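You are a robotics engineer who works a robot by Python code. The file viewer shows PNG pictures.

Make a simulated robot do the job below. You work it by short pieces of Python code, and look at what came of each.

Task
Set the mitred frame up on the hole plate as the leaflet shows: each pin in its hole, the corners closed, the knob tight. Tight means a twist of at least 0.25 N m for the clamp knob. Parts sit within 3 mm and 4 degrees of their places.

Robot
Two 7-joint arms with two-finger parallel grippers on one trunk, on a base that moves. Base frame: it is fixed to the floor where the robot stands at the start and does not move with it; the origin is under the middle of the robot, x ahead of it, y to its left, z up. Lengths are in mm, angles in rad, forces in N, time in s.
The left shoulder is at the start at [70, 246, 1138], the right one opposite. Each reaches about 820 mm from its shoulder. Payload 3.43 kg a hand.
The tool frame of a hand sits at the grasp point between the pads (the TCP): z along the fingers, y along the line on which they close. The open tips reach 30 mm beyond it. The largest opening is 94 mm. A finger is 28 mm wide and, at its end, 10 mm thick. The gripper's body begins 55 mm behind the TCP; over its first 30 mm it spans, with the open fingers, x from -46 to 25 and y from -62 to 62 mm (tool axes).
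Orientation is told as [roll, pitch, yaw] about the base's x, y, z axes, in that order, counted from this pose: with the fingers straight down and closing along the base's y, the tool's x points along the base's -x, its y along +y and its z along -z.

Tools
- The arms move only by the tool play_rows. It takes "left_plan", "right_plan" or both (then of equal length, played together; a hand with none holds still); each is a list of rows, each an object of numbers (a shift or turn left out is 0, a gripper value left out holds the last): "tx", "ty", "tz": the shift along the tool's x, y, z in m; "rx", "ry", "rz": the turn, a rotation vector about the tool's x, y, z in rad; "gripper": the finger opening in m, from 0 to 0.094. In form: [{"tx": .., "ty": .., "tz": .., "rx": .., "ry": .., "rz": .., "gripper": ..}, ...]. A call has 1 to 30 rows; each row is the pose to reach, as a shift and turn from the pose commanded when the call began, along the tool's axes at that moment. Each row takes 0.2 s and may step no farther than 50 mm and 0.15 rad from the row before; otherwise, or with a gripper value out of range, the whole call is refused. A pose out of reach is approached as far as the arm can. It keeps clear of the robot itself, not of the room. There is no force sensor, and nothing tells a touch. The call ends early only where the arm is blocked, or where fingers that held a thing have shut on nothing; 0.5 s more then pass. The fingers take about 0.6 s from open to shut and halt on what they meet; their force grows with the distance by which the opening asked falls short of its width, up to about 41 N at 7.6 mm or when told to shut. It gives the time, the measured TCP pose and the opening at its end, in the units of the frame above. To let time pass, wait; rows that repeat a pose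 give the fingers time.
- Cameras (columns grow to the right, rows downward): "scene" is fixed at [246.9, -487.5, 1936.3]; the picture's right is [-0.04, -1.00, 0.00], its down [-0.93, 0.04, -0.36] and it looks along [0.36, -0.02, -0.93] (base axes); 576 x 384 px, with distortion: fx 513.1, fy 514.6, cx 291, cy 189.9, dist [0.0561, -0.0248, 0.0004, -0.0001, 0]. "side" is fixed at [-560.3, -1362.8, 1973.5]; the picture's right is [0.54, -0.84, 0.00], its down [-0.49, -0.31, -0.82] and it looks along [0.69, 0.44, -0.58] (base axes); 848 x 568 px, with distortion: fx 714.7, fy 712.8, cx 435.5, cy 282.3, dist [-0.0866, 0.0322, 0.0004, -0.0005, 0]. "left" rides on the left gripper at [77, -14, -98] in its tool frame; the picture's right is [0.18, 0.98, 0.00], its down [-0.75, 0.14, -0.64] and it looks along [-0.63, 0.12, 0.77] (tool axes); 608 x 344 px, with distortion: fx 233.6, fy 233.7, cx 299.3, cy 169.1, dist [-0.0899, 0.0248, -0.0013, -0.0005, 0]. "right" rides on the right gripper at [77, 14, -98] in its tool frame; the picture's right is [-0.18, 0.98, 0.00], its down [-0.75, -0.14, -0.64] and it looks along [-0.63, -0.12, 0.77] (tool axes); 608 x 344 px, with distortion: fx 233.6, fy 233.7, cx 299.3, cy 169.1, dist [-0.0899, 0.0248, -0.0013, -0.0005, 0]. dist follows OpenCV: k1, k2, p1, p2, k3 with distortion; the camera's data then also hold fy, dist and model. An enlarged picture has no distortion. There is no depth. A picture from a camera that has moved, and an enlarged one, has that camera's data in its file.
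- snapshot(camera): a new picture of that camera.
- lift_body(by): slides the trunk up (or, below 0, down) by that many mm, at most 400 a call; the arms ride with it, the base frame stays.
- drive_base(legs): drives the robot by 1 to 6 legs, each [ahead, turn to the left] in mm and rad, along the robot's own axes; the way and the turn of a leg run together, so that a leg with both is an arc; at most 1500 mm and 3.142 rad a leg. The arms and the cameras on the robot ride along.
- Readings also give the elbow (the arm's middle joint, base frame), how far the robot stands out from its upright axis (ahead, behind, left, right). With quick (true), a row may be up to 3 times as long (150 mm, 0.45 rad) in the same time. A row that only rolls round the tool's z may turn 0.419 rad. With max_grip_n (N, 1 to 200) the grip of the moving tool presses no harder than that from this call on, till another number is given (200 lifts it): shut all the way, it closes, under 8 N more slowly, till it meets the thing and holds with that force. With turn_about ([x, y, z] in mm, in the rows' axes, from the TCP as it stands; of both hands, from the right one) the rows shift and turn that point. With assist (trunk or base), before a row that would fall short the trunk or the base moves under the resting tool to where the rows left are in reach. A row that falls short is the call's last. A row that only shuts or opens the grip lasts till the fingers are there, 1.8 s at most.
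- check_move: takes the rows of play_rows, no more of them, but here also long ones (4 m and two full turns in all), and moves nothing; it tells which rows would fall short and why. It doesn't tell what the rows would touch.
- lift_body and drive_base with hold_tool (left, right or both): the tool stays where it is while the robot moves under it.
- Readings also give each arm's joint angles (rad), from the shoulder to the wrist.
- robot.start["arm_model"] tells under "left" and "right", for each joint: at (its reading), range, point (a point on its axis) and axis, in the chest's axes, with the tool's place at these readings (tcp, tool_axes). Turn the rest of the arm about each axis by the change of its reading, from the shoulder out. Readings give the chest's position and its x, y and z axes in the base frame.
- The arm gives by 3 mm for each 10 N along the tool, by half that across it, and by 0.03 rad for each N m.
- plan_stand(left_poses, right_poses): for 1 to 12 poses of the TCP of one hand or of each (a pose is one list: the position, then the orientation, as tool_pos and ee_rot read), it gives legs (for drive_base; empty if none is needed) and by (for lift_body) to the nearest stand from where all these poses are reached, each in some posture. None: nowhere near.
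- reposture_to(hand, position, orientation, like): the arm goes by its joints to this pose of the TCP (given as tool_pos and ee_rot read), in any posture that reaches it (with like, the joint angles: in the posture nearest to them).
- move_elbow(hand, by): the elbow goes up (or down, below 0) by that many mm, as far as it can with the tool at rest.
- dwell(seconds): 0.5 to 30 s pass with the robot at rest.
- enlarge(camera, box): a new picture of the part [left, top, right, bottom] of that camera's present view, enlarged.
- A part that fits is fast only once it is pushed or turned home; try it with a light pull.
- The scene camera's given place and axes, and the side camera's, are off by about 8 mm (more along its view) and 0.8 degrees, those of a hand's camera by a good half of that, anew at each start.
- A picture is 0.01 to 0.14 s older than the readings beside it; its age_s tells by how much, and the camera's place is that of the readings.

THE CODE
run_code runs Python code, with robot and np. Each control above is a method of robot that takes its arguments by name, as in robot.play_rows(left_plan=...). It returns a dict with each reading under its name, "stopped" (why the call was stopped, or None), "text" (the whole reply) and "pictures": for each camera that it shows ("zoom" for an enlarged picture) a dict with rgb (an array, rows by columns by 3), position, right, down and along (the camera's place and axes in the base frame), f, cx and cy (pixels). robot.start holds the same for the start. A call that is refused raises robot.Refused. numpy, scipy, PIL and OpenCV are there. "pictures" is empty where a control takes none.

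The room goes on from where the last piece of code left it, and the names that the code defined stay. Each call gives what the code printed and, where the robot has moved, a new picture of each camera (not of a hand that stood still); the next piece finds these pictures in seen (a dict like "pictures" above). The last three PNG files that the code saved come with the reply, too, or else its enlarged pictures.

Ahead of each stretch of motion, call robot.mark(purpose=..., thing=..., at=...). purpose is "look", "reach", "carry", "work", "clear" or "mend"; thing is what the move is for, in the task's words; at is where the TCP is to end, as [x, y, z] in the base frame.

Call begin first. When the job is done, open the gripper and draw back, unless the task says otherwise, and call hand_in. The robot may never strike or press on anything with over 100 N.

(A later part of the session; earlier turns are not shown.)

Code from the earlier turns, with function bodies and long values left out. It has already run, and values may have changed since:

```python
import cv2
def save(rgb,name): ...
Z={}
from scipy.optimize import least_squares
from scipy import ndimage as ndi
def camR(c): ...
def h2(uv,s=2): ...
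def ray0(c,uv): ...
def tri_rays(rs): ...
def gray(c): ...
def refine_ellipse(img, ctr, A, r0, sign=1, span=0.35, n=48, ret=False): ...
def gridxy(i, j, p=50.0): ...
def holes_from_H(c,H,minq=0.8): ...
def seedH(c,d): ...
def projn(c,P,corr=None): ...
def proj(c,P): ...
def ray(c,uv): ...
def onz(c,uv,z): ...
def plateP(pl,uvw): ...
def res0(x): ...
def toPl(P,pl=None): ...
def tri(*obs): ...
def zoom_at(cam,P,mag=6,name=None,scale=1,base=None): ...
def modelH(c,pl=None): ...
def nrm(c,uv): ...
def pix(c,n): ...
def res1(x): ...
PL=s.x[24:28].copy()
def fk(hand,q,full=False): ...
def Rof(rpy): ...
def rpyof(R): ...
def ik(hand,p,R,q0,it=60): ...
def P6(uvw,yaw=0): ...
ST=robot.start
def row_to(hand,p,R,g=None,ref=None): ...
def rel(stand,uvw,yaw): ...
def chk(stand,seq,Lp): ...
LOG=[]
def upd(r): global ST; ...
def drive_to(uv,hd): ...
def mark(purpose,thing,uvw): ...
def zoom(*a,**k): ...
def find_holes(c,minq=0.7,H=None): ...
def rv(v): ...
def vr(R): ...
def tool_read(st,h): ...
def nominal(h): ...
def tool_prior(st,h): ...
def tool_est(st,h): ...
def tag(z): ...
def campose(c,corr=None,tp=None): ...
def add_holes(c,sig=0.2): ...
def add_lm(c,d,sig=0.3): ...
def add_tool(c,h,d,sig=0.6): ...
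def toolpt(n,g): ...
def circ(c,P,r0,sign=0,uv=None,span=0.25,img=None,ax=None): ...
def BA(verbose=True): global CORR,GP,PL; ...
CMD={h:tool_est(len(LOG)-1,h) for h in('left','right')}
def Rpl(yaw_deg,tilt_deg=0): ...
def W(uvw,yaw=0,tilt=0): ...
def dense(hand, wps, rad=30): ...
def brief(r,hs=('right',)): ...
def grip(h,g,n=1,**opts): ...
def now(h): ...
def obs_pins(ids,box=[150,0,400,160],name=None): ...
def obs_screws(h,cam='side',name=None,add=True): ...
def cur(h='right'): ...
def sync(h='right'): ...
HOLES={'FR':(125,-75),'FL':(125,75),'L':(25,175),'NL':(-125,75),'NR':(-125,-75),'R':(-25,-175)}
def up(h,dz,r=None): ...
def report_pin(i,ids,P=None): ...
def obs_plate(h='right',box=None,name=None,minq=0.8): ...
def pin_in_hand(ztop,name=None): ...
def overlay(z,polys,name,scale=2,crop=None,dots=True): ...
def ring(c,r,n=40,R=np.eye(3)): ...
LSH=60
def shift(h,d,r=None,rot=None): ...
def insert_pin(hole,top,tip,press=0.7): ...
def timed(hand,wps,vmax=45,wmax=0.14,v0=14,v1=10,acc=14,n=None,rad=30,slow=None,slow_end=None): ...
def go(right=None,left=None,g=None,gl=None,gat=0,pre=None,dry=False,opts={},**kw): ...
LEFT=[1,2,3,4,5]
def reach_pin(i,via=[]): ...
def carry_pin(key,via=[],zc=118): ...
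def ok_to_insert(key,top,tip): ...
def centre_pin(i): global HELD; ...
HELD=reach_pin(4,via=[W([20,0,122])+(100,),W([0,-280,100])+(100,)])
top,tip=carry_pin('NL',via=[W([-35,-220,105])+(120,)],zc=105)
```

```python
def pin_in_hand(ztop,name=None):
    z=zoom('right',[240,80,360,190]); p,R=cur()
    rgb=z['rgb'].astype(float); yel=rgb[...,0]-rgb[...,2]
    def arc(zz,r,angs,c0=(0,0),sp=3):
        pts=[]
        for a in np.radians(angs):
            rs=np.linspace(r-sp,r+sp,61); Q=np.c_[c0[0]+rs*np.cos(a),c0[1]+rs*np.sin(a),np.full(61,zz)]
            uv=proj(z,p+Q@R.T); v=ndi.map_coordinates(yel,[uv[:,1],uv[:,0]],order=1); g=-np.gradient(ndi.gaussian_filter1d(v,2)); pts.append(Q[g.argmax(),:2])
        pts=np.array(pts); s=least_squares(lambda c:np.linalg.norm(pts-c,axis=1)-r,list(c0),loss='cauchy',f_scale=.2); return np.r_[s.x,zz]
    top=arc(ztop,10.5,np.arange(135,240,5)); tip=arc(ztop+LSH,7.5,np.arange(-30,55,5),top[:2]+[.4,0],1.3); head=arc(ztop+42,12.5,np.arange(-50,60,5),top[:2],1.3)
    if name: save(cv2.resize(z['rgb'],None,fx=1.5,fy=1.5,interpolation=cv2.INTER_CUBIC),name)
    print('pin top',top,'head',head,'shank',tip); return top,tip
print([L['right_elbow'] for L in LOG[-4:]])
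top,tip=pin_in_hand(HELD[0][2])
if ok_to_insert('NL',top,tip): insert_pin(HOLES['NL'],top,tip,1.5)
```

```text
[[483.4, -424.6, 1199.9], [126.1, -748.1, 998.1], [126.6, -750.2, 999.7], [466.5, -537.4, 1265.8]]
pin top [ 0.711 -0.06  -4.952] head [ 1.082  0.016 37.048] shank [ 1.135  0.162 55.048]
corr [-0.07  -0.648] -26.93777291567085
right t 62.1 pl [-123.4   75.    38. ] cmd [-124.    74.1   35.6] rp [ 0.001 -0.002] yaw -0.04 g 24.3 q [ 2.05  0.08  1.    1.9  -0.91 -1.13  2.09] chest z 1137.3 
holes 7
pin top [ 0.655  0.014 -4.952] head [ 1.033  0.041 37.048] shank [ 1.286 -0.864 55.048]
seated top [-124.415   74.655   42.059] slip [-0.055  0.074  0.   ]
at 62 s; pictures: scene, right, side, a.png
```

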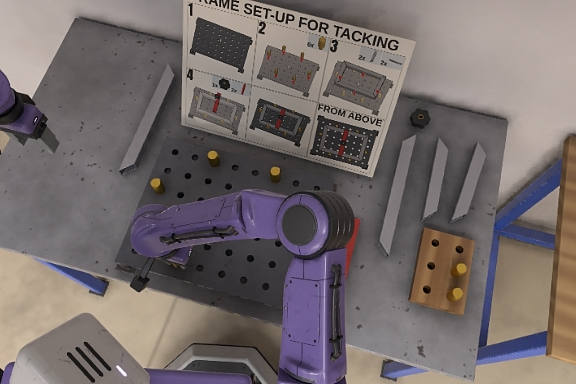

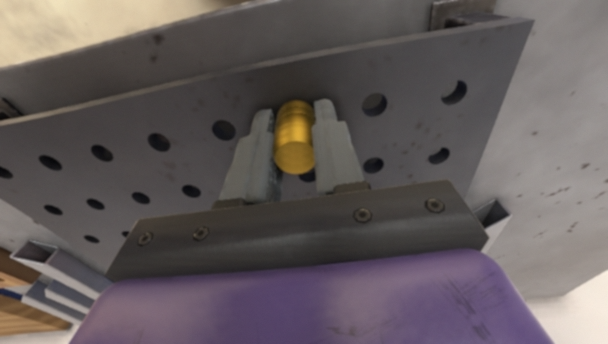

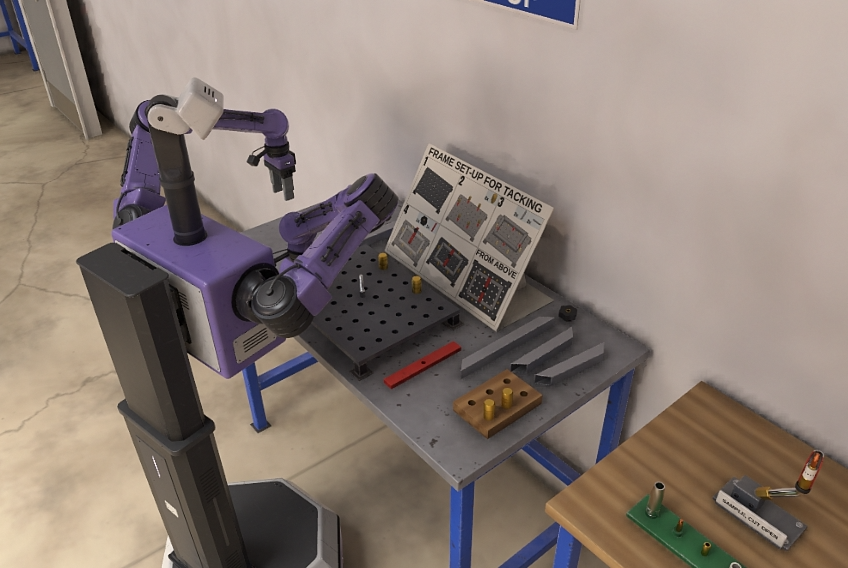

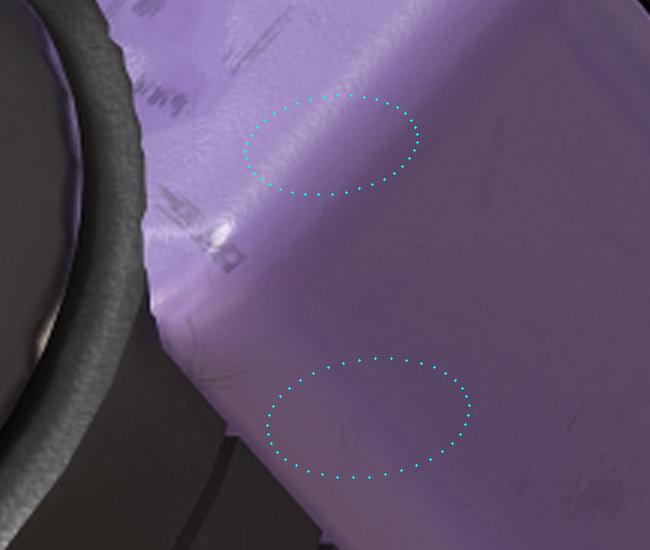

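```python
HELD=reach_pin(5,via=[W([-35,-220,95])+(120,)]); print(ST['right_elbow']); centre_pin(5)
top,tip=carry_pin('NR',via=[W([-35,-220,100])+(100,)],zc=98)
if ok_to_insert('NR',top,tip): insert_pin(HOLES['NR'],top,tip,1.5)
```

```text
right t 62.6 pl [-124.9   76.1   35.7] cmd [-123.9   74.1   35.5] rp [ 0.    -0.002] yaw -0.04 g 42.3 q [ 2.05  0.08  1.    1.9  -0.91 -1.13  2.09] chest z 1137.3 
right t 66.9 pl [ -31.  -521.6   15.6] cmd [ -31.8 -521.6   15.6] rp [ 0.001 -0.002] yaw -0.04 g 42.3 q [ 2.58  2.2   0.74  1.87 -1.26 -2.23  0.86] chest z 1138.2 
pin 3 rejected None
screws right side [-0.2 -0.4] 68.4 [np.float64(-2.4), np.float64(25.2), np.float64(18.1), np.float64(27.5)]
tool [ -31.517 -521.864   15.482] pin in tool [ 0.291  0.291 -4.585] [ 0.002 -0.001  1.   ]
[123.7, -745.3, 999.9]
right t 67.5 pl [ -31.  -521.4   15.4] cmd [ -31.8 -521.6   15.6] rp [ 0.001 -0.002] yaw -0.04 g 24.1 q [ 2.58  2.2   0.74  1.87 -1.26 -2.23  0.86] chest z 1138.2 
right t 72.2 pl [-124.7  -74.5   64. ] cmd [-124.7  -75.3   62.5] rp [0. 0.] yaw -0.04 g 24.1 q [ 2.18  0.62  0.89  2.35 -1.06 -1.22  2.05] chest z 1138.0 
holes 6
holes 10
pin top [-0.35  -0.046 -4.585] head [-0.077 -0.008 37.415] shank [-0.044  0.08  55.415]
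top [-124.877  -74.611   66.697] tip [-125.17   -74.512    6.697]
corr [ 0.024 -0.439] -26.197466473027816
right t 74.0 pl [-124.5  -77.1   37.8] cmd [-124.7  -75.7   36.3] rp [ 0.003 -0.001] yaw -0.1 g 24.1 q [ 2.12  0.61  0.86  2.34 -1.17 -1.18  2.08] chest z 1138.0 
holes 5
pin top [-0.441  0.043 -4.585] head [-0.198  0.091 37.415] shank [ 0.068 -0.452 55.415]
seated top [-124.507  -75.409   42.11 ] slip [-0.091  0.088  0.   ]
at 74 s; pictures: scene, right, side, b.png, a.png
```

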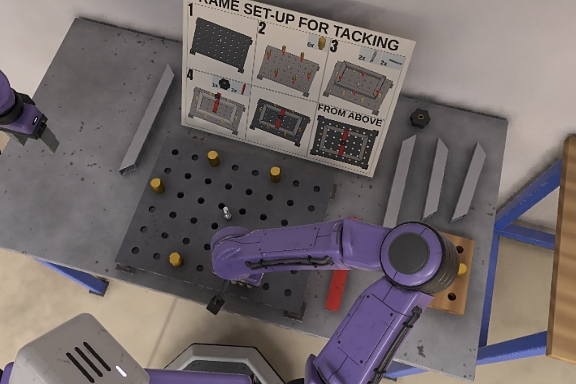

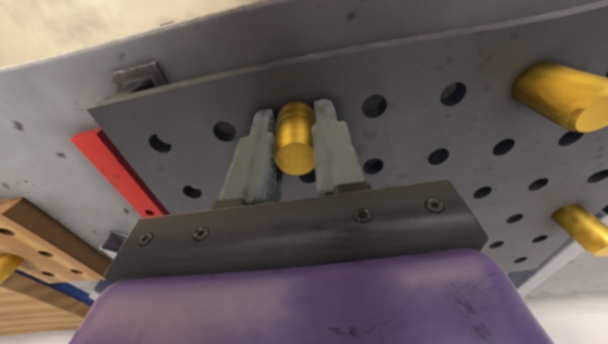

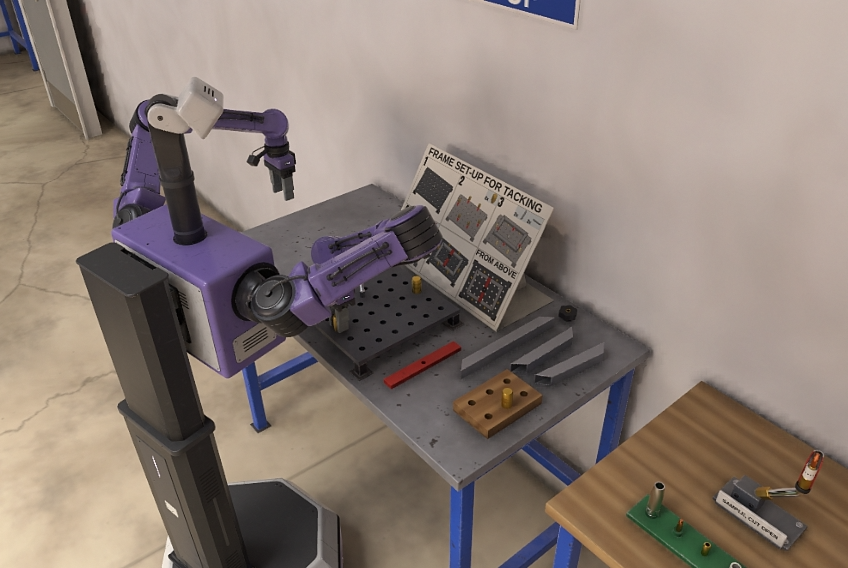

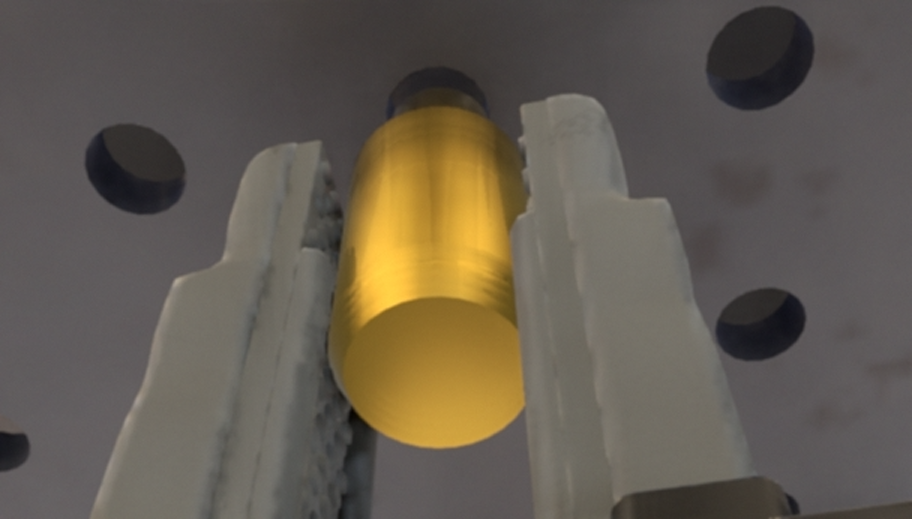

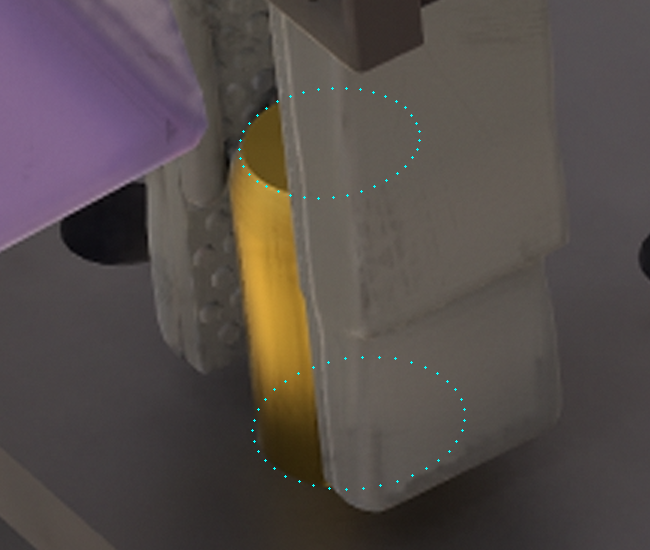

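```python
HELD=reach_pin(3,via=[W([-35,-220,95])+(100,)]); print(ST['right_elbow']); centre_pin(3)
top,tip=carry_pin('R',zc=98)
if ok_to_insert('R',top,tip): insert_pin(HOLES['R'],top,tip,1.5)
```

```text
right t 74.7 pl [-126.   -76.9   35.6] cmd [-124.6  -75.7   36.2] rp [ 0.001 -0.001] yaw -0.1 g 42.5 q [ 2.11  0.61  0.86  2.34 -1.17 -1.18  2.08] chest z 1137.8 
right t 78.7 pl [  24.  -523.    16.6] cmd [  23.2 -521.9   15.5] rp [0. 0.] yaw 0.01 g 42.5 q [ 2.58  1.89  0.56  1.67 -1.22 -1.92  0.76] chest z 1137.0 
screws right side [ 0.2 -0.4] 123.6 [np.float64(35.3), np.float64(29.3), np.float64(27.3), np.float64(31.6)]
tool [  22.756 -522.308   15.916] pin in tool [-0.483  0.377 -4.129] [0.    0.001 1.   ]
[165.1, -784.2, 1061.0]
right t 79.5 pl [  24.2 -522.9   16.3] cmd [  23.3 -521.9   15.5] rp [0. 0.] yaw 0.01 g 24.6 q [ 2.58  1.89  0.56  1.67 -1.22 -1.92  0.76] chest z 1137.0 
right t 83.6 pl [ -24.1 -177.2   61.9] cmd [ -25.5 -175.3   62.5] rp [-0.001  0.   ] yaw 0.19 g 24.6 q [ 2.23  0.99  0.73  2.19 -1.04 -1.37  1.62] chest z 1137.5 
holes 6
holes 9
pin top [-1.006 -0.13  -4.129] head [-0.628 -0.031 37.871] shank [-0.491 -0.145 55.871]
top [ -23.063 -176.382   65.621] tip [ -23.525 -176.456    5.621]
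corr [-1.706  1.419] -25.12104255765803
right t 85.6 pl [ -25.  -174.6   38. ] cmd [ -27.2 -173.9   37.3] rp [-0.004 -0.003] yaw 0.01 g 24.6 q [ 2.18  0.96  0.71  2.18 -1.11 -1.31  1.63] chest z 1137.5 
holes 6
pin top [-1.072 -0.078 -4.129] head [-0.612 -0.022 37.871] shank [-0.236 -0.968 55.871]
seated top [ -24.753 -174.65    42.476] slip [-0.067  0.052  0.   ]
at 86 s; pictures: scene, right, side, b.png, a.png
```

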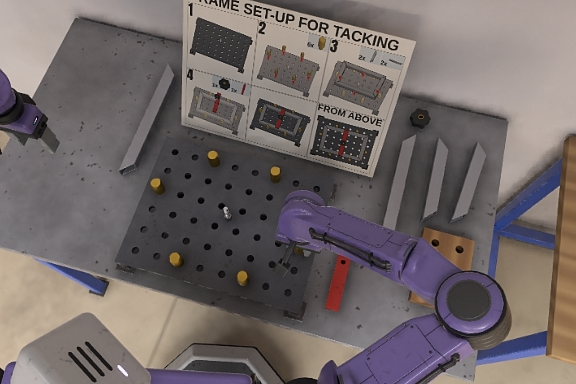

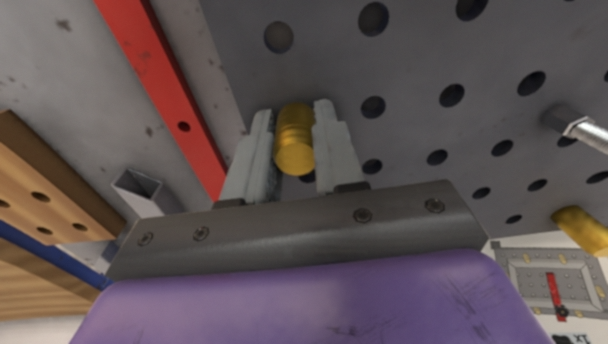

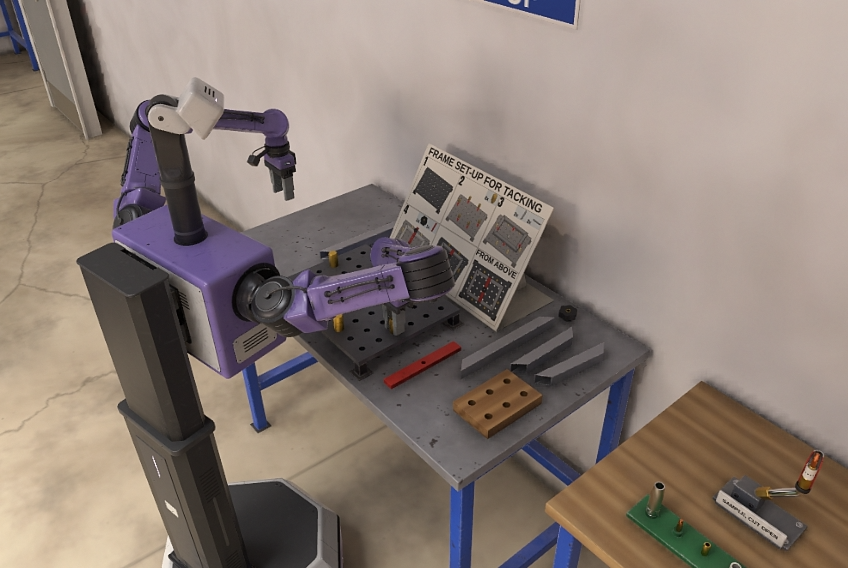

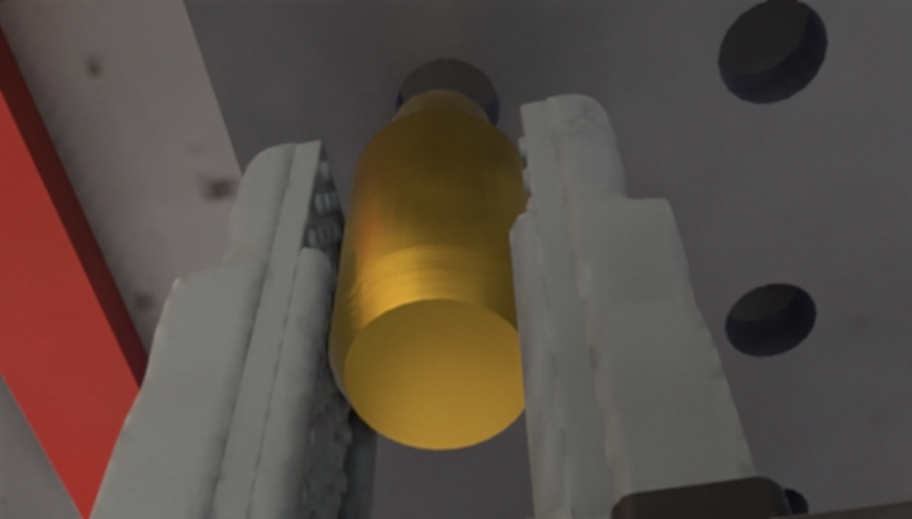

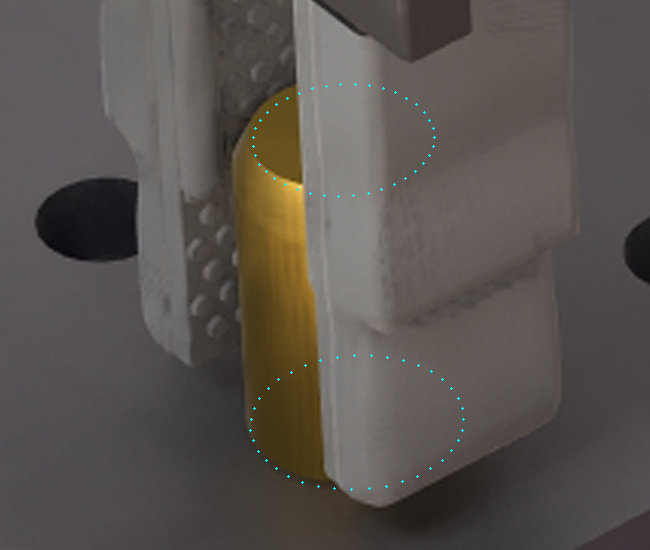

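```python
def rect(c,uv0,w,size=(60,60),res=6,yaw=0):
    # top view, u up, v left, centred on uv0
    a=np.radians(yaw); eu=np.array([np.cos(a),np.sin(a)]); ev=np.array([-np.sin(a),np.cos(a)])
    X,Y=np.meshgrid((np.arange(size[0]*res)+.5)/res-size[0]/2,(np.arange(size[1]*res)+.5)/res-size[1]/2)
    Q=np.asarray(uv0)-Y[...,None]*eu-X[...,None]*ev
    uv=proj(c,plateP(PL,np.c_[Q.reshape(-1,2),np.full(X.size,w)])).reshape(*X.shape,2).astype(np.float32)
    return cv2.remap(c['rgb'],uv[...,0],uv[...,1],cv2.INTER_CUBIC)
# tube frame: x along, y toward the long (outer) side, z up, origin in the middle of the section
TA,TRC=28.,2.0
def tube_T(t): # t=(u,v,w centre,angle of the outward normal in rad)
    return plateP(PL,t[:3]),rv([0,0,PL[3]+t[3]-np.pi/2])
def tube_edges(c,T,L,a=None,H=None,kinds=('far','mit','tip')):
    a=a or TA; H=H or a; o=T[1].T@(campose(c)[0]-T[0]); P=[];D=[];K=[]
    for sy in(1,-1):
        for sz in(1,-1):
            cc=np.array([sy*(a/2-TRC),sz*(H/2-TRC)]); d=cc-o[1:]; d/=np.linalg.norm(d)
            for n in(np.array([-d[1],d[0]]),np.array([d[1],-d[0]])):
                if n[0]*sy>0 and n[1]*sz>0 and (('far' in kinds and sz>0) or('low' in kinds and sz<0)):
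                    q=cc+TRC*n; hl=L/2-(a/2-q[0])-4
                    for x in np.arange(-hl,hl,4): P.append([x,*q]);D.append([1,0,0]);K.append('far' if sz>0 else 'low')
    for sx in(1,-1):
        if 'mit' in kinds:
            for y in np.arange(-a/2+3.5,a/2-3.4,1.5): P.append([sx*(L/2-(a/2-y)),y,H/2]);D.append([sx*.7071,.7071,0]);K.append('mit')
        if 'tip' in kinds:
            for z in np.arange(-H/2+5,H/2-4,3): P.append([sx*L/2,a/2,z]);D.append([0,0,1]);K.append('tip')
    return T[0]+np.array(P)@T[1].T,np.array(D,float)@T[1].T,np.array(K)
TUBES={'L':([181,-359,-35.5,np.radians(-90.8)],322),'S1':([237.5,-444,-35.5,np.radians(90)],222),'S2':([250.3,-523.6,-35.5,np.radians(82.3)],222)}
q=[toPl(onz(Z['s_t4'],h2(uv),PL[2]-22)) for uv in[(681,51),(718,119),(481,641),(387,685)]]; print(np.array(q))
d=q[0]-q[3]; an=np.arctan2(d[1],d[0])+np.pi/2; c0=(q[0]+q[3])/2-14*np.array([np.cos(an),np.sin(an),0]); TUBES['T4']=([c0[0],c0[1],-35.5,an],322); print(TUBES['T4'],np.linalg.norm(d))
rows=[]
for k in('s6_','d6_'):
    rows.append(np.hstack([rect(Z[k+n],uv,-21.5,(50,50),6) for n,uv in[('Lfar',(327,-361)),('Lnear',(35,-357)),('Sfar',(334,-444)),('Snear',(141,-444)),('Snear',(155,-511))]]))
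save(np.clip(np.vstack(rows)*1.6,0,255),'a.png')
```

```text
[[370.46  289.17  -22.   ]
 [341.419 261.071 -22.   ]
 [ 78.662 266.347 -22.   ]
 [ 50.126 295.54  -22.   ]]
([np.float64(210.01448915189732), np.float64(278.3577381613429), -35.5, np.float64(1.5509111892373981)], 322) 320.39787313853515
at 86 s; pictures: a.png
```

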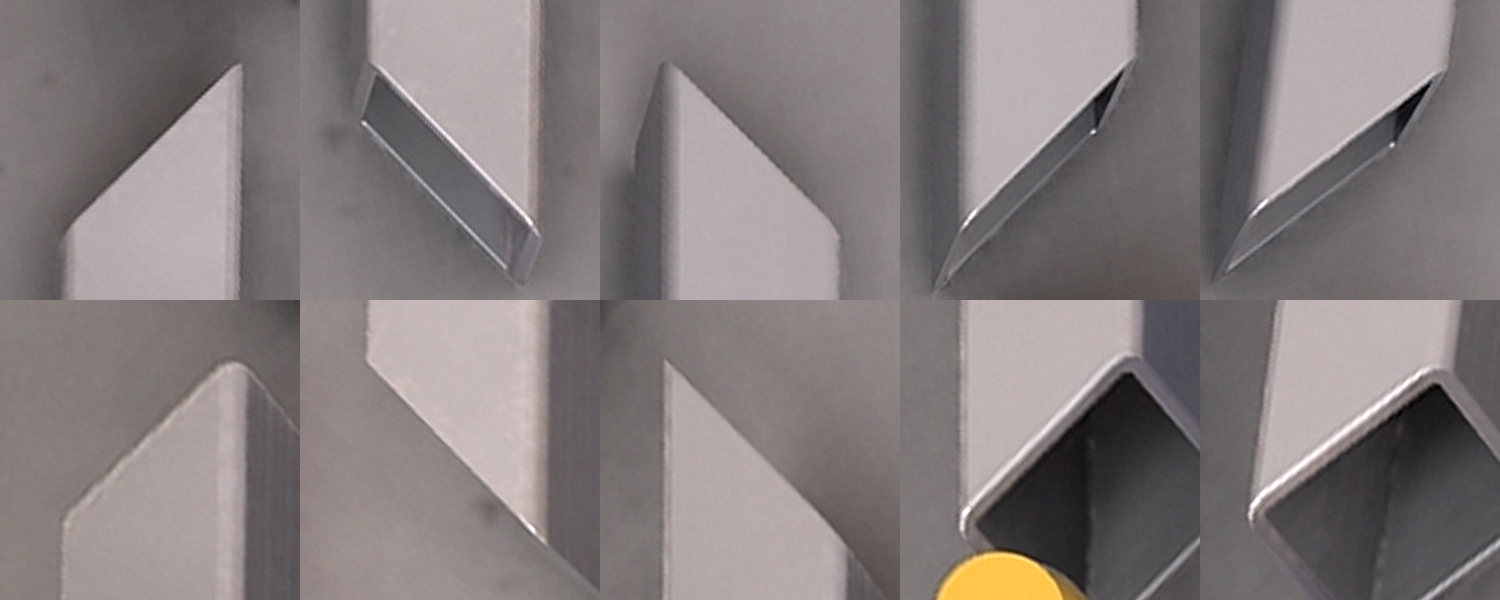

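```python
TA,TRC=30.,3.0
def edge_search(c,P,D,rng_mm,img=None,minc=2.0):
    img=gray(c) if img is None else img
    a=proj(c,P); b=proj(c,P+D); t=b-a; t/=np.linalg.norm(t,axis=1)[:,None]; n=np.c_[-t[:,1],t[:,0]]
    o,R=campose(c); dep=(P-o)@R[:,2]; sc=c['f']/np.abs(dep); s=np.linspace(-1,1,41)[None]*np.maximum(rng_mm*sc,1.5)[:,None]
    Q=a[:,None]+s[...,None]*n[:,None]
    ok=(Q[...,0].min(1)>1)&(Q[...,1].min(1)>1)&(Q[...,0].max(1)<img.shape[1]-2)&(Q[...,1].max(1)<img.shape[0]-2)&(dep>20)
    f=lambda Q:ndi.map_coordinates(img,[Q[...,1],Q[...,0]],order=1)
    g=np.abs(sum(f(Q+.7*n[:,None]+k*t[:,None])-f(Q-.7*n[:,None]+k*t[:,None]) for k in(-1.5,0,1.5))/3)
    k=g.argmax(1); mx=g.max(1); w=np.clip(g-.6*mx[:,None],0,None)*(np.abs(s-s[np.arange(len(k)),k][:,None])<2)
    off=(w*s).sum(1)/(w.sum(1)+1e-9); ok&=(mx>minc)&(k>0)&(k<40)
    return a+off[:,None]*n,n,sc,ok
def fit_edges(pics,model,x0,sig,rngs=(2.5,1.2,0.8),mask=None,verbose=True):
    x=np.array(x0,float); x0=x.copy()
    for rng in rngs:
        M=[]
        for c in pics:
            P,D,K=model(c,x); q,n,sc,ok=edge_search(c,P,D,rng)
            if mask: ok&=mask(c,P)
            M.append((c,q,n,sc,ok,K))
        def f(y): return np.concatenate([(((proj(c,model(c,y)[0])-q)*n).sum(1)/sc)[ok]/0.2 for c,q,n,sc,ok,K in M]+[(y-x0)/sig])
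        s=least_squares(f,x,loss='cauchy',x_scale=np.minimum(sig,1)); x=s.x
    if verbose: print('n',[int(m[4].sum()) for m in M],'med',round(float(np.median(np.abs(s.fun)))*.2,3),'inl',round(float((np.abs(s.fun)<1.5).mean()),2),'sd',np.sqrt(np.diag(np.linalg.inv(s.jac.T@s.jac+1e-9*np.eye(len(x))))))
    return x
def tube_edges(c,T,L,a=None,H=None,kinds=('far','mit')):
    a=a or TA; H=H or a; o=T[1].T@(campose(c)[0]-T[0]); P=[];D=[];K=[]; N=50
    for sy in(1,-1):
        # the outline on this side: the top or the bottom rounded edge
        for sz in(1,-1):
            cc=np.array([sy*(a/2-TRC),sz*(H/2-TRC)]); d=cc-o[1:]; d/=np.linalg.norm(d); n=np.array([-d[1],d[0]]); n*=np.sign(n[0]*sy)
            if n[1]*sz>=0: break
        q=cc+TRC*n; hl=L/2-(a/2-q[0])-4; k='far' if sz>0 else 'low'
        for x in np.linspace(-hl,hl,N): P.append([x,*q] if k in kinds else [x,q[0],q[1]+5000]);D.append([1,0,0]);K.append(k)
    for sx in(1,-1):
        if 'mit' in kinds:
            for y in np.linspace(-a/2+4,a/2-4,16): P.append([sx*(L/2-(a/2-y)),y,H/2]);D.append([sx*.7071,.7071,0]);K.append('mit')
    return T[0]+np.array(P)@T[1].T,np.array(D,float)@T[1].T,np.array(K)
sets={'L':['Lfar','Lnear'],'S1':['Sfar','Snear'],'S2':['Sfar','Snear'],'T4':['T4far','T4near']}
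for n,ks in sets.items():
    pics=[Z[p_+k] for p_ in('s6_','d6_') for k in ks]; t,L=TUBES[n]
    x=fit_edges(pics,lambda c,x:tube_edges(c,tube_T(x[:4]),x[4],x[5]),[t[0],t[1],-35,t[3],L+2,30],np.array([3,3,3,.03,3,3 if n!='T4' else .01])); print(n,x,np.degrees(x[3]))
    x=fit_edges(pics,lambda c,x:tube_edges(c,tube_T(x[:4]),x[4],x[5]),[x[0],x[1],-35,x[3],x[4],30],np.array([3,3,.01,.03,3,.01])); print(n,x,np.degrees(x[3]))
    TUBES[n]=(x[:4],x[4])
overlay(Z['d6_Snear'],[tube_edges(Z['d6_Snear'],tube_T(t),L,kinds=('far','low','mit'))[0] for t,L in TUBES.values()],'a.png',2)
overlay(Z['s6_Snear'],[tube_edges(Z['s6_Snear'],tube_T(t),L,kinds=('far','low','mit'))[0] for t,L in TUBES.values()],'b.png',2);
```

```text
n [37, 37, 64, 70] med 0.053 inl 0.92 sd [0.09  0.057 0.143 0.    0.209 0.127]
L [ 181.017 -359.439  -34.568   -1.584  321.482   29.57 ] -90.76685789906472
n [36, 31, 64, 70] med 0.043 inl 0.92 sd [0.069 0.029 0.01  0.    0.108 0.011]
L [ 181.02  -359.455  -35.      -1.583  322.099   29.998] -90.72646413388743
n [45, 44, 82, 82] med 0.042 inl 1.0 sd [0.072 0.03  0.118 0.    0.126 0.086]
S1 [ 238.141 -443.832  -35.286    1.568  222.77    30.063] 89.85482353788251
n [45, 44, 82, 82] med 0.04 inl 0.99 sd [0.056 0.021 0.011 0.    0.095 0.028]
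S1 [ 238.02  -443.886  -35.002    1.568  222.569   29.874] 89.85503340470865
n [42, 48, 82, 82] med 0.054 inl 0.99 sd [0.076 0.029 0.126 0.    0.134 0.094]
S2 [ 251.013 -523.414  -35.033    1.436  222.555   29.98 ] 82.26452344678565
n [42, 48, 82, 82] med 0.054 inl 0.99 sd [0.056 0.023 0.012 0.    0.092 0.015]
S2 [ 250.988 -523.421  -35.004    1.436  222.568   29.994] 82.26363766629208
n [38, 38, 54, 57] med 0.051 inl 0.88 sd [0.079 0.056 0.058 0.    0.143 0.01 ]
T4 [209.929 278.242 -34.854   1.551 322.31   30.   ] 88.86201200144298
n [38, 38, 55, 58] med 0.073 inl 0.9 sd [0.078 0.033 0.012 0.    0.134 0.01 ]
T4 [210.003 278.361 -34.996   1.551 322.496  30.002] 88.8616127977882
at 86 s; pictures: a.png, b.png
```

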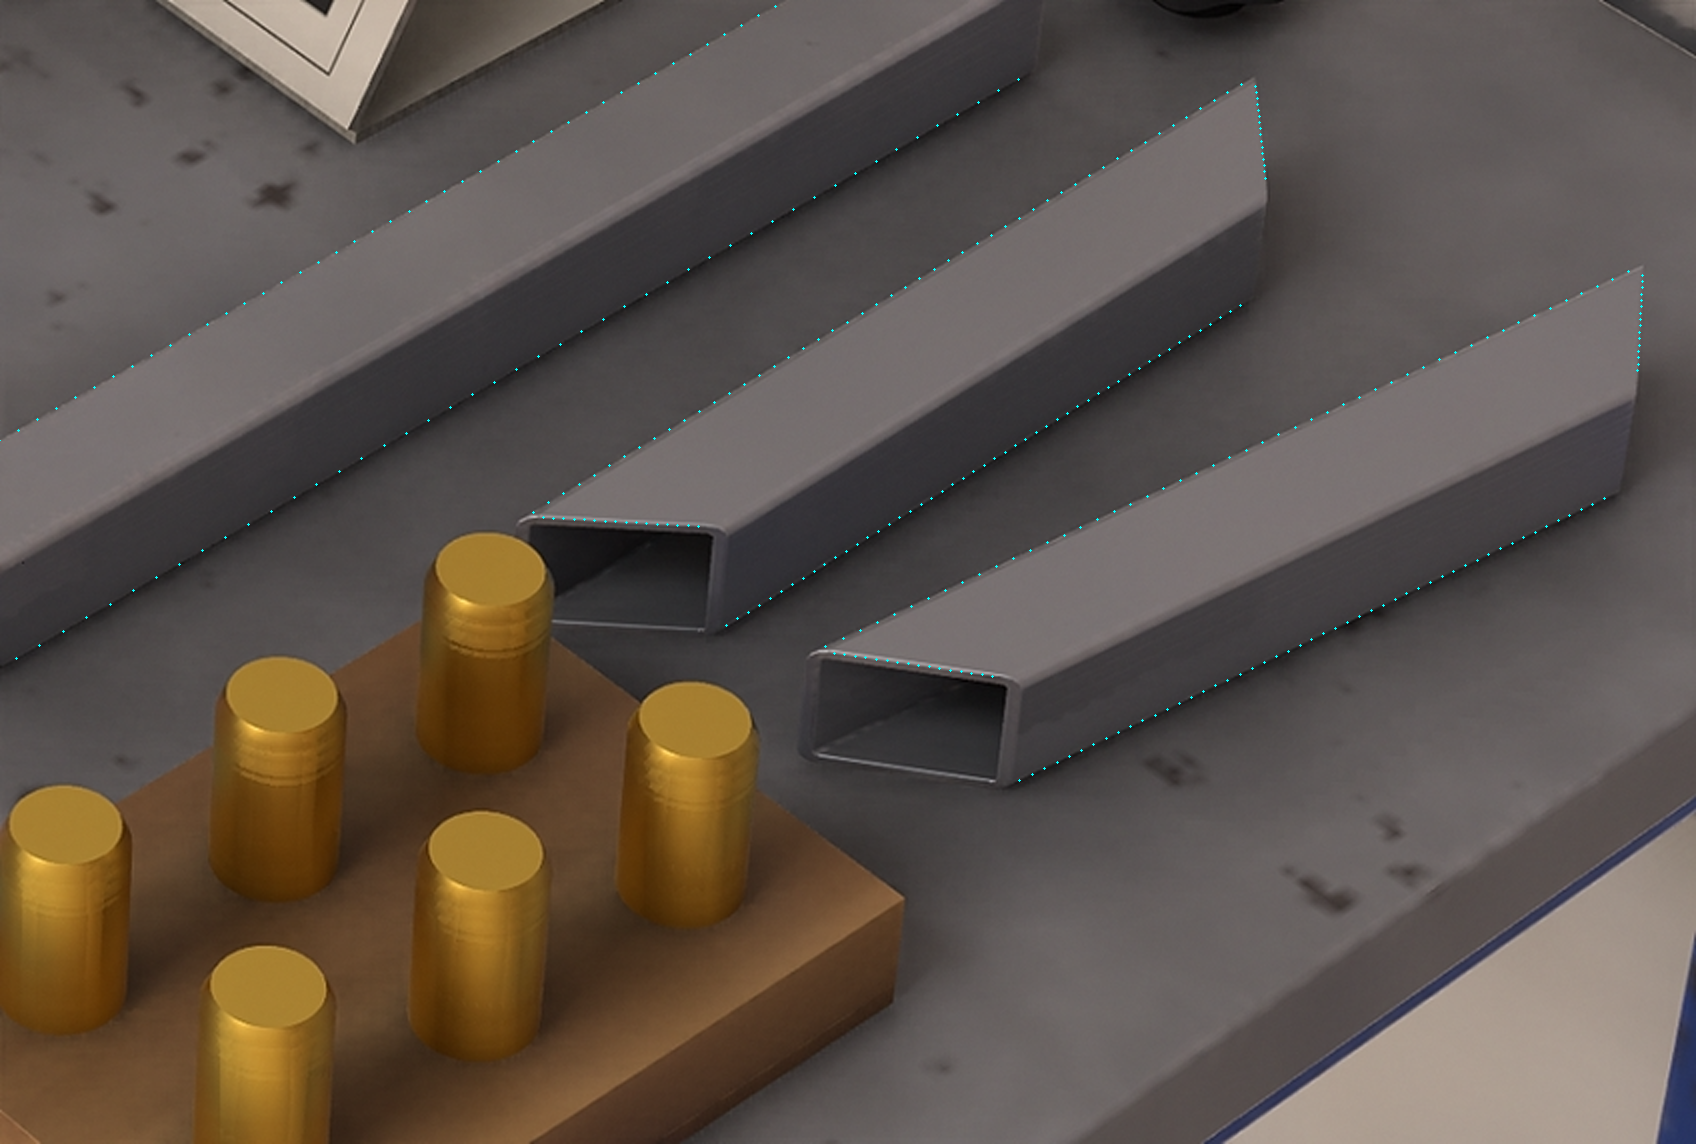

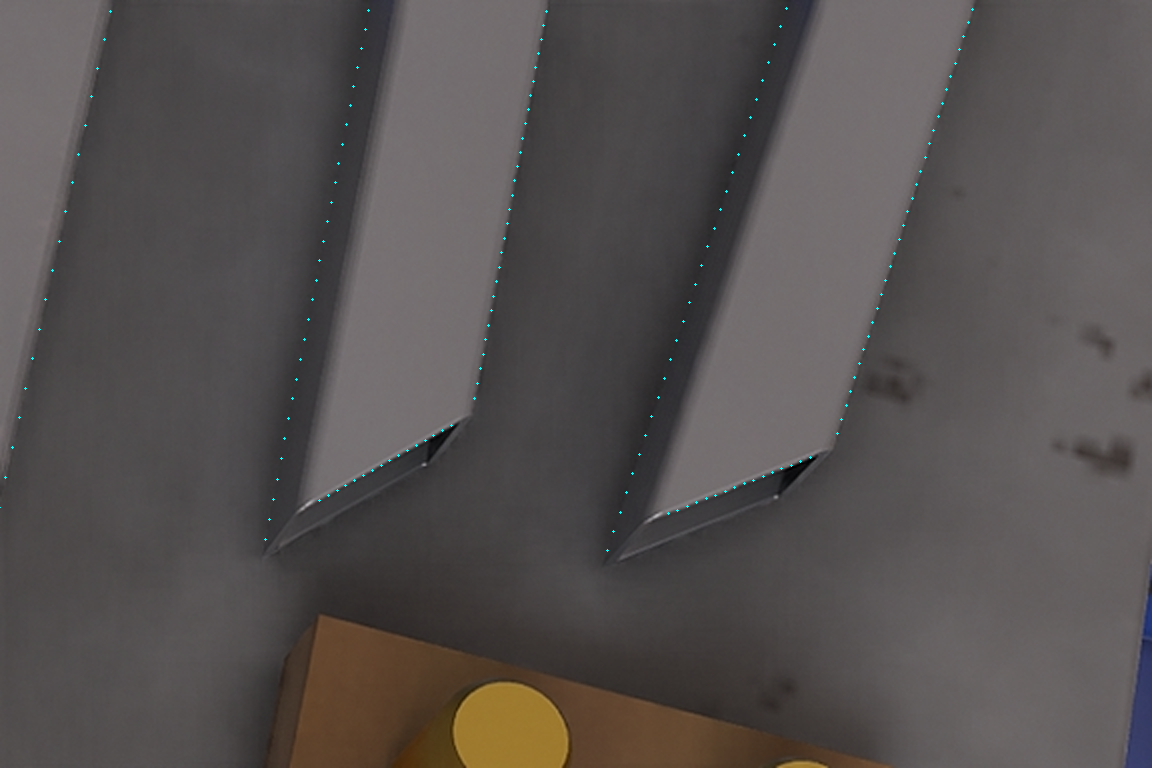

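```python
LL,LS=322.5,222.5
TUBES={n:(np.array(t),LL if L>300 else LS) for n,(t,L) in TUBES.items()}
hd=ST['robot x, y, heading'][2]; FW=np.array([np.cos(hd),np.sin(hd),0])
def chk2(step,**seqs):
    n=max(len(s) for s in seqs.values()); pl={}
    for h,s in seqs.items():
        s=list(s)+[s[-1]]*(n-len(s)); pl[h+'_plan']=[row_to(h,W(*w)[0]-step*FW,W(*w)[1]) for w in s]
    return robot.check_move(**pl)['text'][:260]
for step in(80,):
    r0=[((-25+step*.98,-175+step*.2,100),0),((240,-522,60),-8)]
    l0=[((100,380,170),0),((210,278,60),0),((210,278,-14),0),((210,278,40),0)]
    print('T4 far',chk2(step,right=r0,left=l0+[((120,230,100),-20),((96,0,100),-90),((96,0,36),-90)]))
    print('T4 near',chk2(step,right=r0,left=l0+[((120,260,116),10),((-96,0,110),90),((-96,0,36),90)]))
    s2=r0+[((240,-522,-14),-8),((240,-522,60),-8),((100,-300,116),-4),((-9,146,116),0),((-9,146,36),0),((-9,146,100),0)]
    s1=[((229,-444,60),0),((229,-444,-14),0),((229,-444,40),0),((100,-330,95),80),((9,-146,95),179),((9,-146,36),179),((9,-146,90),179)]
    ln=[((181,-359,60),179),((181,-359,-14),179),((181,-359,40),179),((40,-200,116),140),((-96,0,116),90),((-96,0,36),90)]
    print('S2',chk2(step,right=s2)); print('S2+S1',chk2(step,right=s2+s1)); print('S1+L',chk2(step,right=r0+s1+ln))
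```

```text
T4 far every row is in reach
T4 near every row is in reach
S2 every row is in reach
S2+S1 every row is in reach
S1+L every row is in reach
at 86 s; pictures: scene, side
```

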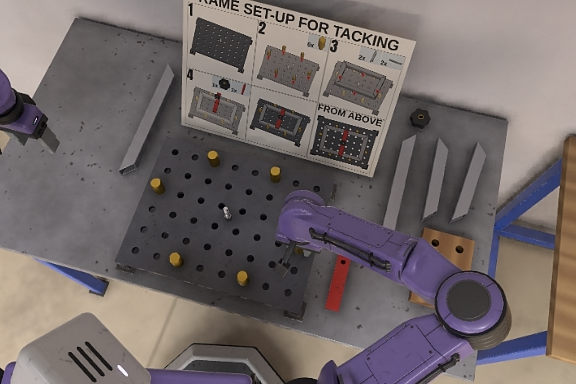

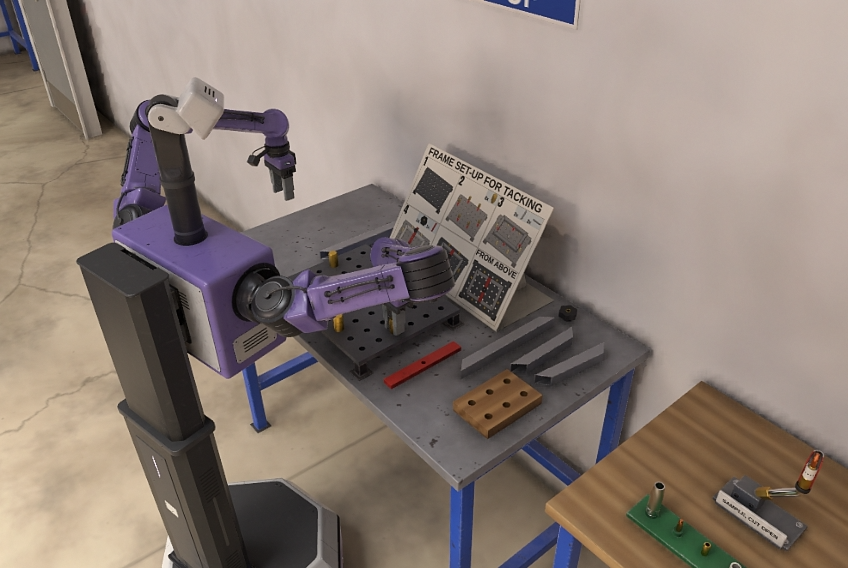

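```python
def tube_grasp(n,along=0,flip=False):
    t,L=TUBES[n]; yaw=(np.degrees(t[3])-90+90)%180-90; e=np.array([np.cos(np.radians(yaw)),np.sin(np.radians(yaw)),0])
    return np.r_[t[:2],-14.]+along*e, yaw+(180 if flip else 0)
gS2,yS2=tube_grasp('S2',-9); gT4,yT4=tube_grasp('T4'); print(gS2,yS2,gT4,yT4)
mark('clear','pin',toPl(CMD['right'][0])); grip('right',42)
mark('reach','mitred tube',gT4)
def back(w,step=80): return (w[0]-step*FW,w[1])
go(right=[up('right',58,22),back(W(gS2+[0,0,84],yS2))],left=[back(W(gT4+[0,0,70],yT4))],g=48,gl=48,gat=3)
def drive(d):
    x0=np.array(ST['chest position']); r=upd(robot.drive_base(legs=[[d,0]])); print(r['stopped'],r['robot x, y, heading'],np.array(r['chest position'])-x0)
    for h in CMD: CMD[h]=(CMD[h][0]+d*FW,CMD[h][1])
    brief(r,['right','left'])
drive(80)
def check_pins(keys=HOLES):
    for k in keys:
        P=plateP(PL,[*HOLES[k],42]); zs=zoom_at('scene',P,6); zd=zoom_at('side',P,6); a=circ(zs,P,10.5,-1,span=.15); b=circ(zd,P,10.5,0,span=.12)
        Q,e=tri_rays([ray(zs,a[0]),ray(zd,b[0])]); print(k,'scene only',toPl(onz(zs,a[0],P[2])).round(2),'both',toPl(Q).round(2),e,np.round([a[1],a[2],b[1],b[2]],2))
check_pins()
obs_plate('left',[0,0,300,170],'a.png',0.7); obs_screws('right'); now('right'); BA(False); print(toPl(cur('left')[0]),toPl(cur()[0]))
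```

```text
[ 242.07 -522.21  -14.  ] -7.736362333707916 [210.003 278.361 -14.   ] -1.1383872022118027
right t 86.1 pl [ -25.7 -172.    37.8] cmd [ -27.2 -173.9   37.3] rp [-0.004 -0.003] yaw 0.02 g 42.6 q [ 2.18  0.96  0.71  2.18 -1.12 -1.3   1.63] chest z 1137.5 
right t 89.4 pl [ 163.6 -538.2   70.8] cmd [ 163.8 -538.8   70. ] rp [0.002 0.005] yaw -7.66 g 48.4 q [ 1.99  1.1   0.72  0.92 -0.66 -1.59  0.49] chest z 1136.6 
left t 89.4 pl [132.5 262.7  55.4] cmd [131.7 261.8  56. ] rp [0.001 0.002] yaw -0.79 g 48.0 q [ 1.87  0.15  0.64  0.88 -0.32 -1.4   0.57] chest z 1136.6 
None [244.6, -262.1, -0.102] [80.9 -7.3  0.7]
right t 91.4 pl [ 242.9 -522.5   69.7] cmd [ 242.1 -522.2   70. ] rp [0.    0.005] yaw -7.66 g 48.4 q [ 1.99  1.1   0.72  0.92 -0.66 -1.58  0.5 ] chest z 1137.3 
left t 91.4 pl [211.7 279.1  54.8] cmd [210.  278.4  56. ] rp [-0.001  0.004] yaw -0.79 g 48.0 q [ 1.87  0.15  0.64  0.88 -0.32 -1.4   0.57] chest z 1137.3 
FR scene only [124.89 -74.91  42.  ] both [124.66 -74.72  41.64] [0.39, 0.39] [10.52  1.   10.93  0.46]
FL scene only [124.81  75.34  42.  ] both [124.84  75.41  41.82] [0.04, 0.04] [10.51  0.96 10.56  0.92]
L scene only [ 24.78 175.28  42.  ] both [ 24.63 175.23  42.2 ] [0.08, 0.08] [10.53  1.   10.54  0.9 ]
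NL scene only [-125.08   74.69   42.  ] both [-125.38   74.2    43.67] [0.02, 0.02] [10.56  0.9   9.64  0.48]
NR scene only [-124.72  -75.26   42.  ] both [-124.64  -75.37   42.33] [0.15, 0.15] [10.54  0.94 10.94  0.54]
R scene only [ -25.23 -174.69   42.  ] both [ -25.19 -174.72   42.06] [0.05, 0.05] [10.52  1.   10.54  0.98]
holes 0
screws right side [-4.6 -1.6] 104.4 [np.float64(27.8), np.float64(21.3), np.float64(27.8), np.float64(27.5)]
[211.972 279.325  55.01 ] [ 242.151 -521.549   70.262]
at 91 s; pictures: scene, right, left, side, a.png
```

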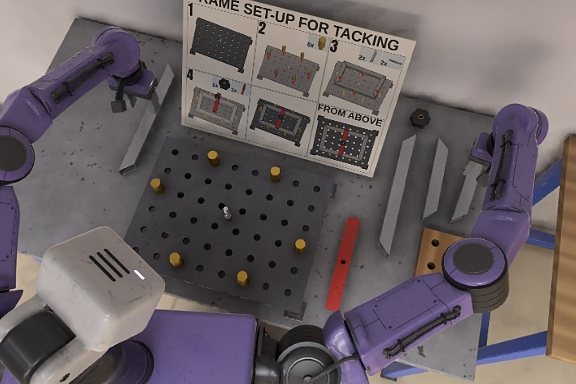

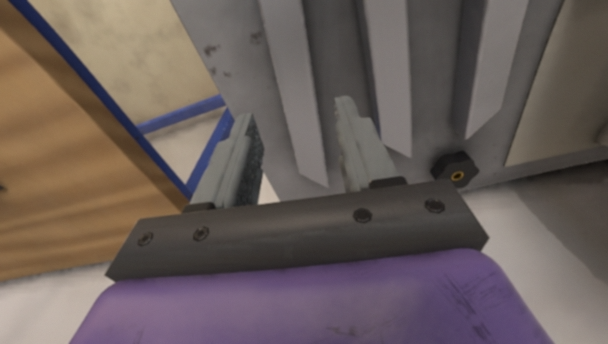

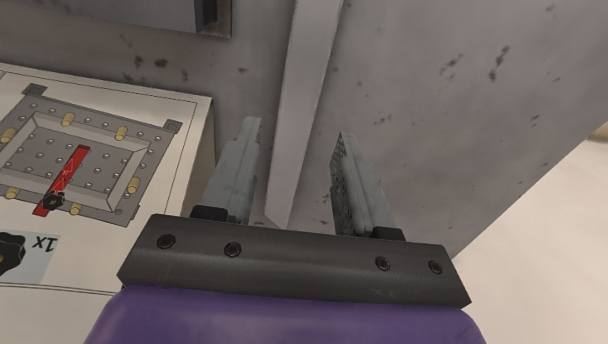

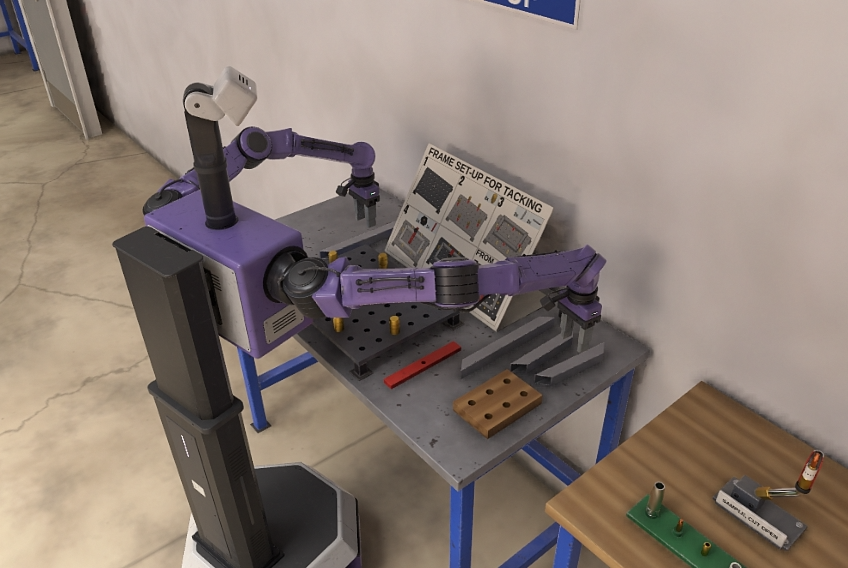

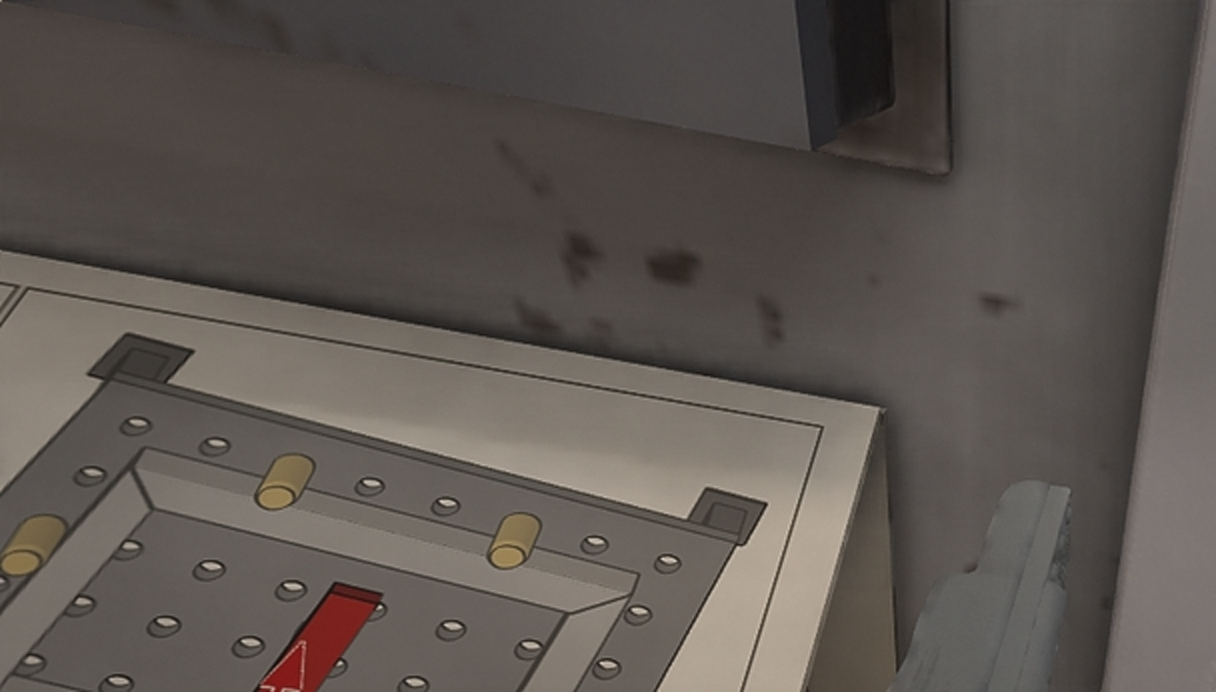

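```python
obs_screws('left'); obs_screws('left','scene'); BA(False); print(toPl(cur('left')[0]))
def syncp(h,k=0.6): CMD[h]=(CMD[h][0]+k*(cur(h)[0]-CMD[h][0]),rv(k*vr(cur(h)[1]@CMD[h][1].T))@CMD[h][1])
syncp('left'); syncp('right')
go(left=[W(gT4,yT4)],v1=6); grip('left',0)
zl=zoom('left',[170,0,430,240],'a.png',2); obs_screws('left'); obs_screws('left','scene'); BA(False); p,R=cur('left'); print(toPl(p),rpyof(R))
t,L=TUBES['T4']; T=tube_T(t)
pics=[zoom_at('scene',T[0]+s*110*T[1][:,0]) for s in(1,-1)]
x=fit_edges(pics,lambda c,x:tube_edges(c,tube_T(x),L),t,np.array([2,2,.01,.03])); print(x-t)
overlay(zl,[tube_edges(zl,tube_T(x),L)[0]],'a.png');
```

```text
screws left side [-5.2  1.2] 92.3 [np.float64(24.1), np.float64(21.1), np.float64(21.7), np.float64(25.4)]
screws left scene [-2.6  5.8] 82.6 [np.float64(28.3), np.float64(1.5), np.float64(25.1), np.float64(27.7)]
[209.879 279.272  55.254]
left t 92.9 pl [211.1 277.7 -13.7] cmd [210.  278.4 -14. ] rp [-0.001  0.004] yaw -0.77 g 48.0 q [ 1.72  0.11  0.61  0.78 -0.35 -1.29  0.51] chest z 1138.2 
left t 93.6 pl [211.2 277.5 -13.5] cmd [210.  278.4 -14. ] rp [0.001 0.002] yaw -0.89 g 29.7 q [ 1.72  0.11  0.61  0.78 -0.35 -1.29  0.51] chest z 1138.2 
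screws left side [-4.8  2.4] 77.5 [np.float64(17.6), np.float64(20.3), np.float64(19.8), np.float64(19.7)]
screws left scene [-4.   5.2] 77.9 [np.float64(26.1), np.float64(3.8), np.float64(22.7), np.float64(25.3)]
[211.601 277.357 -13.036] [ 0.001  0.002 -0.321]
n [32, 37] med 0.062 inl 0.99 sd [0.088 0.034 0.01  0.   ]
[ 0.036 -0.126 -0.     0.   ]
at 94 s; pictures: scene, left, side, a.png
```

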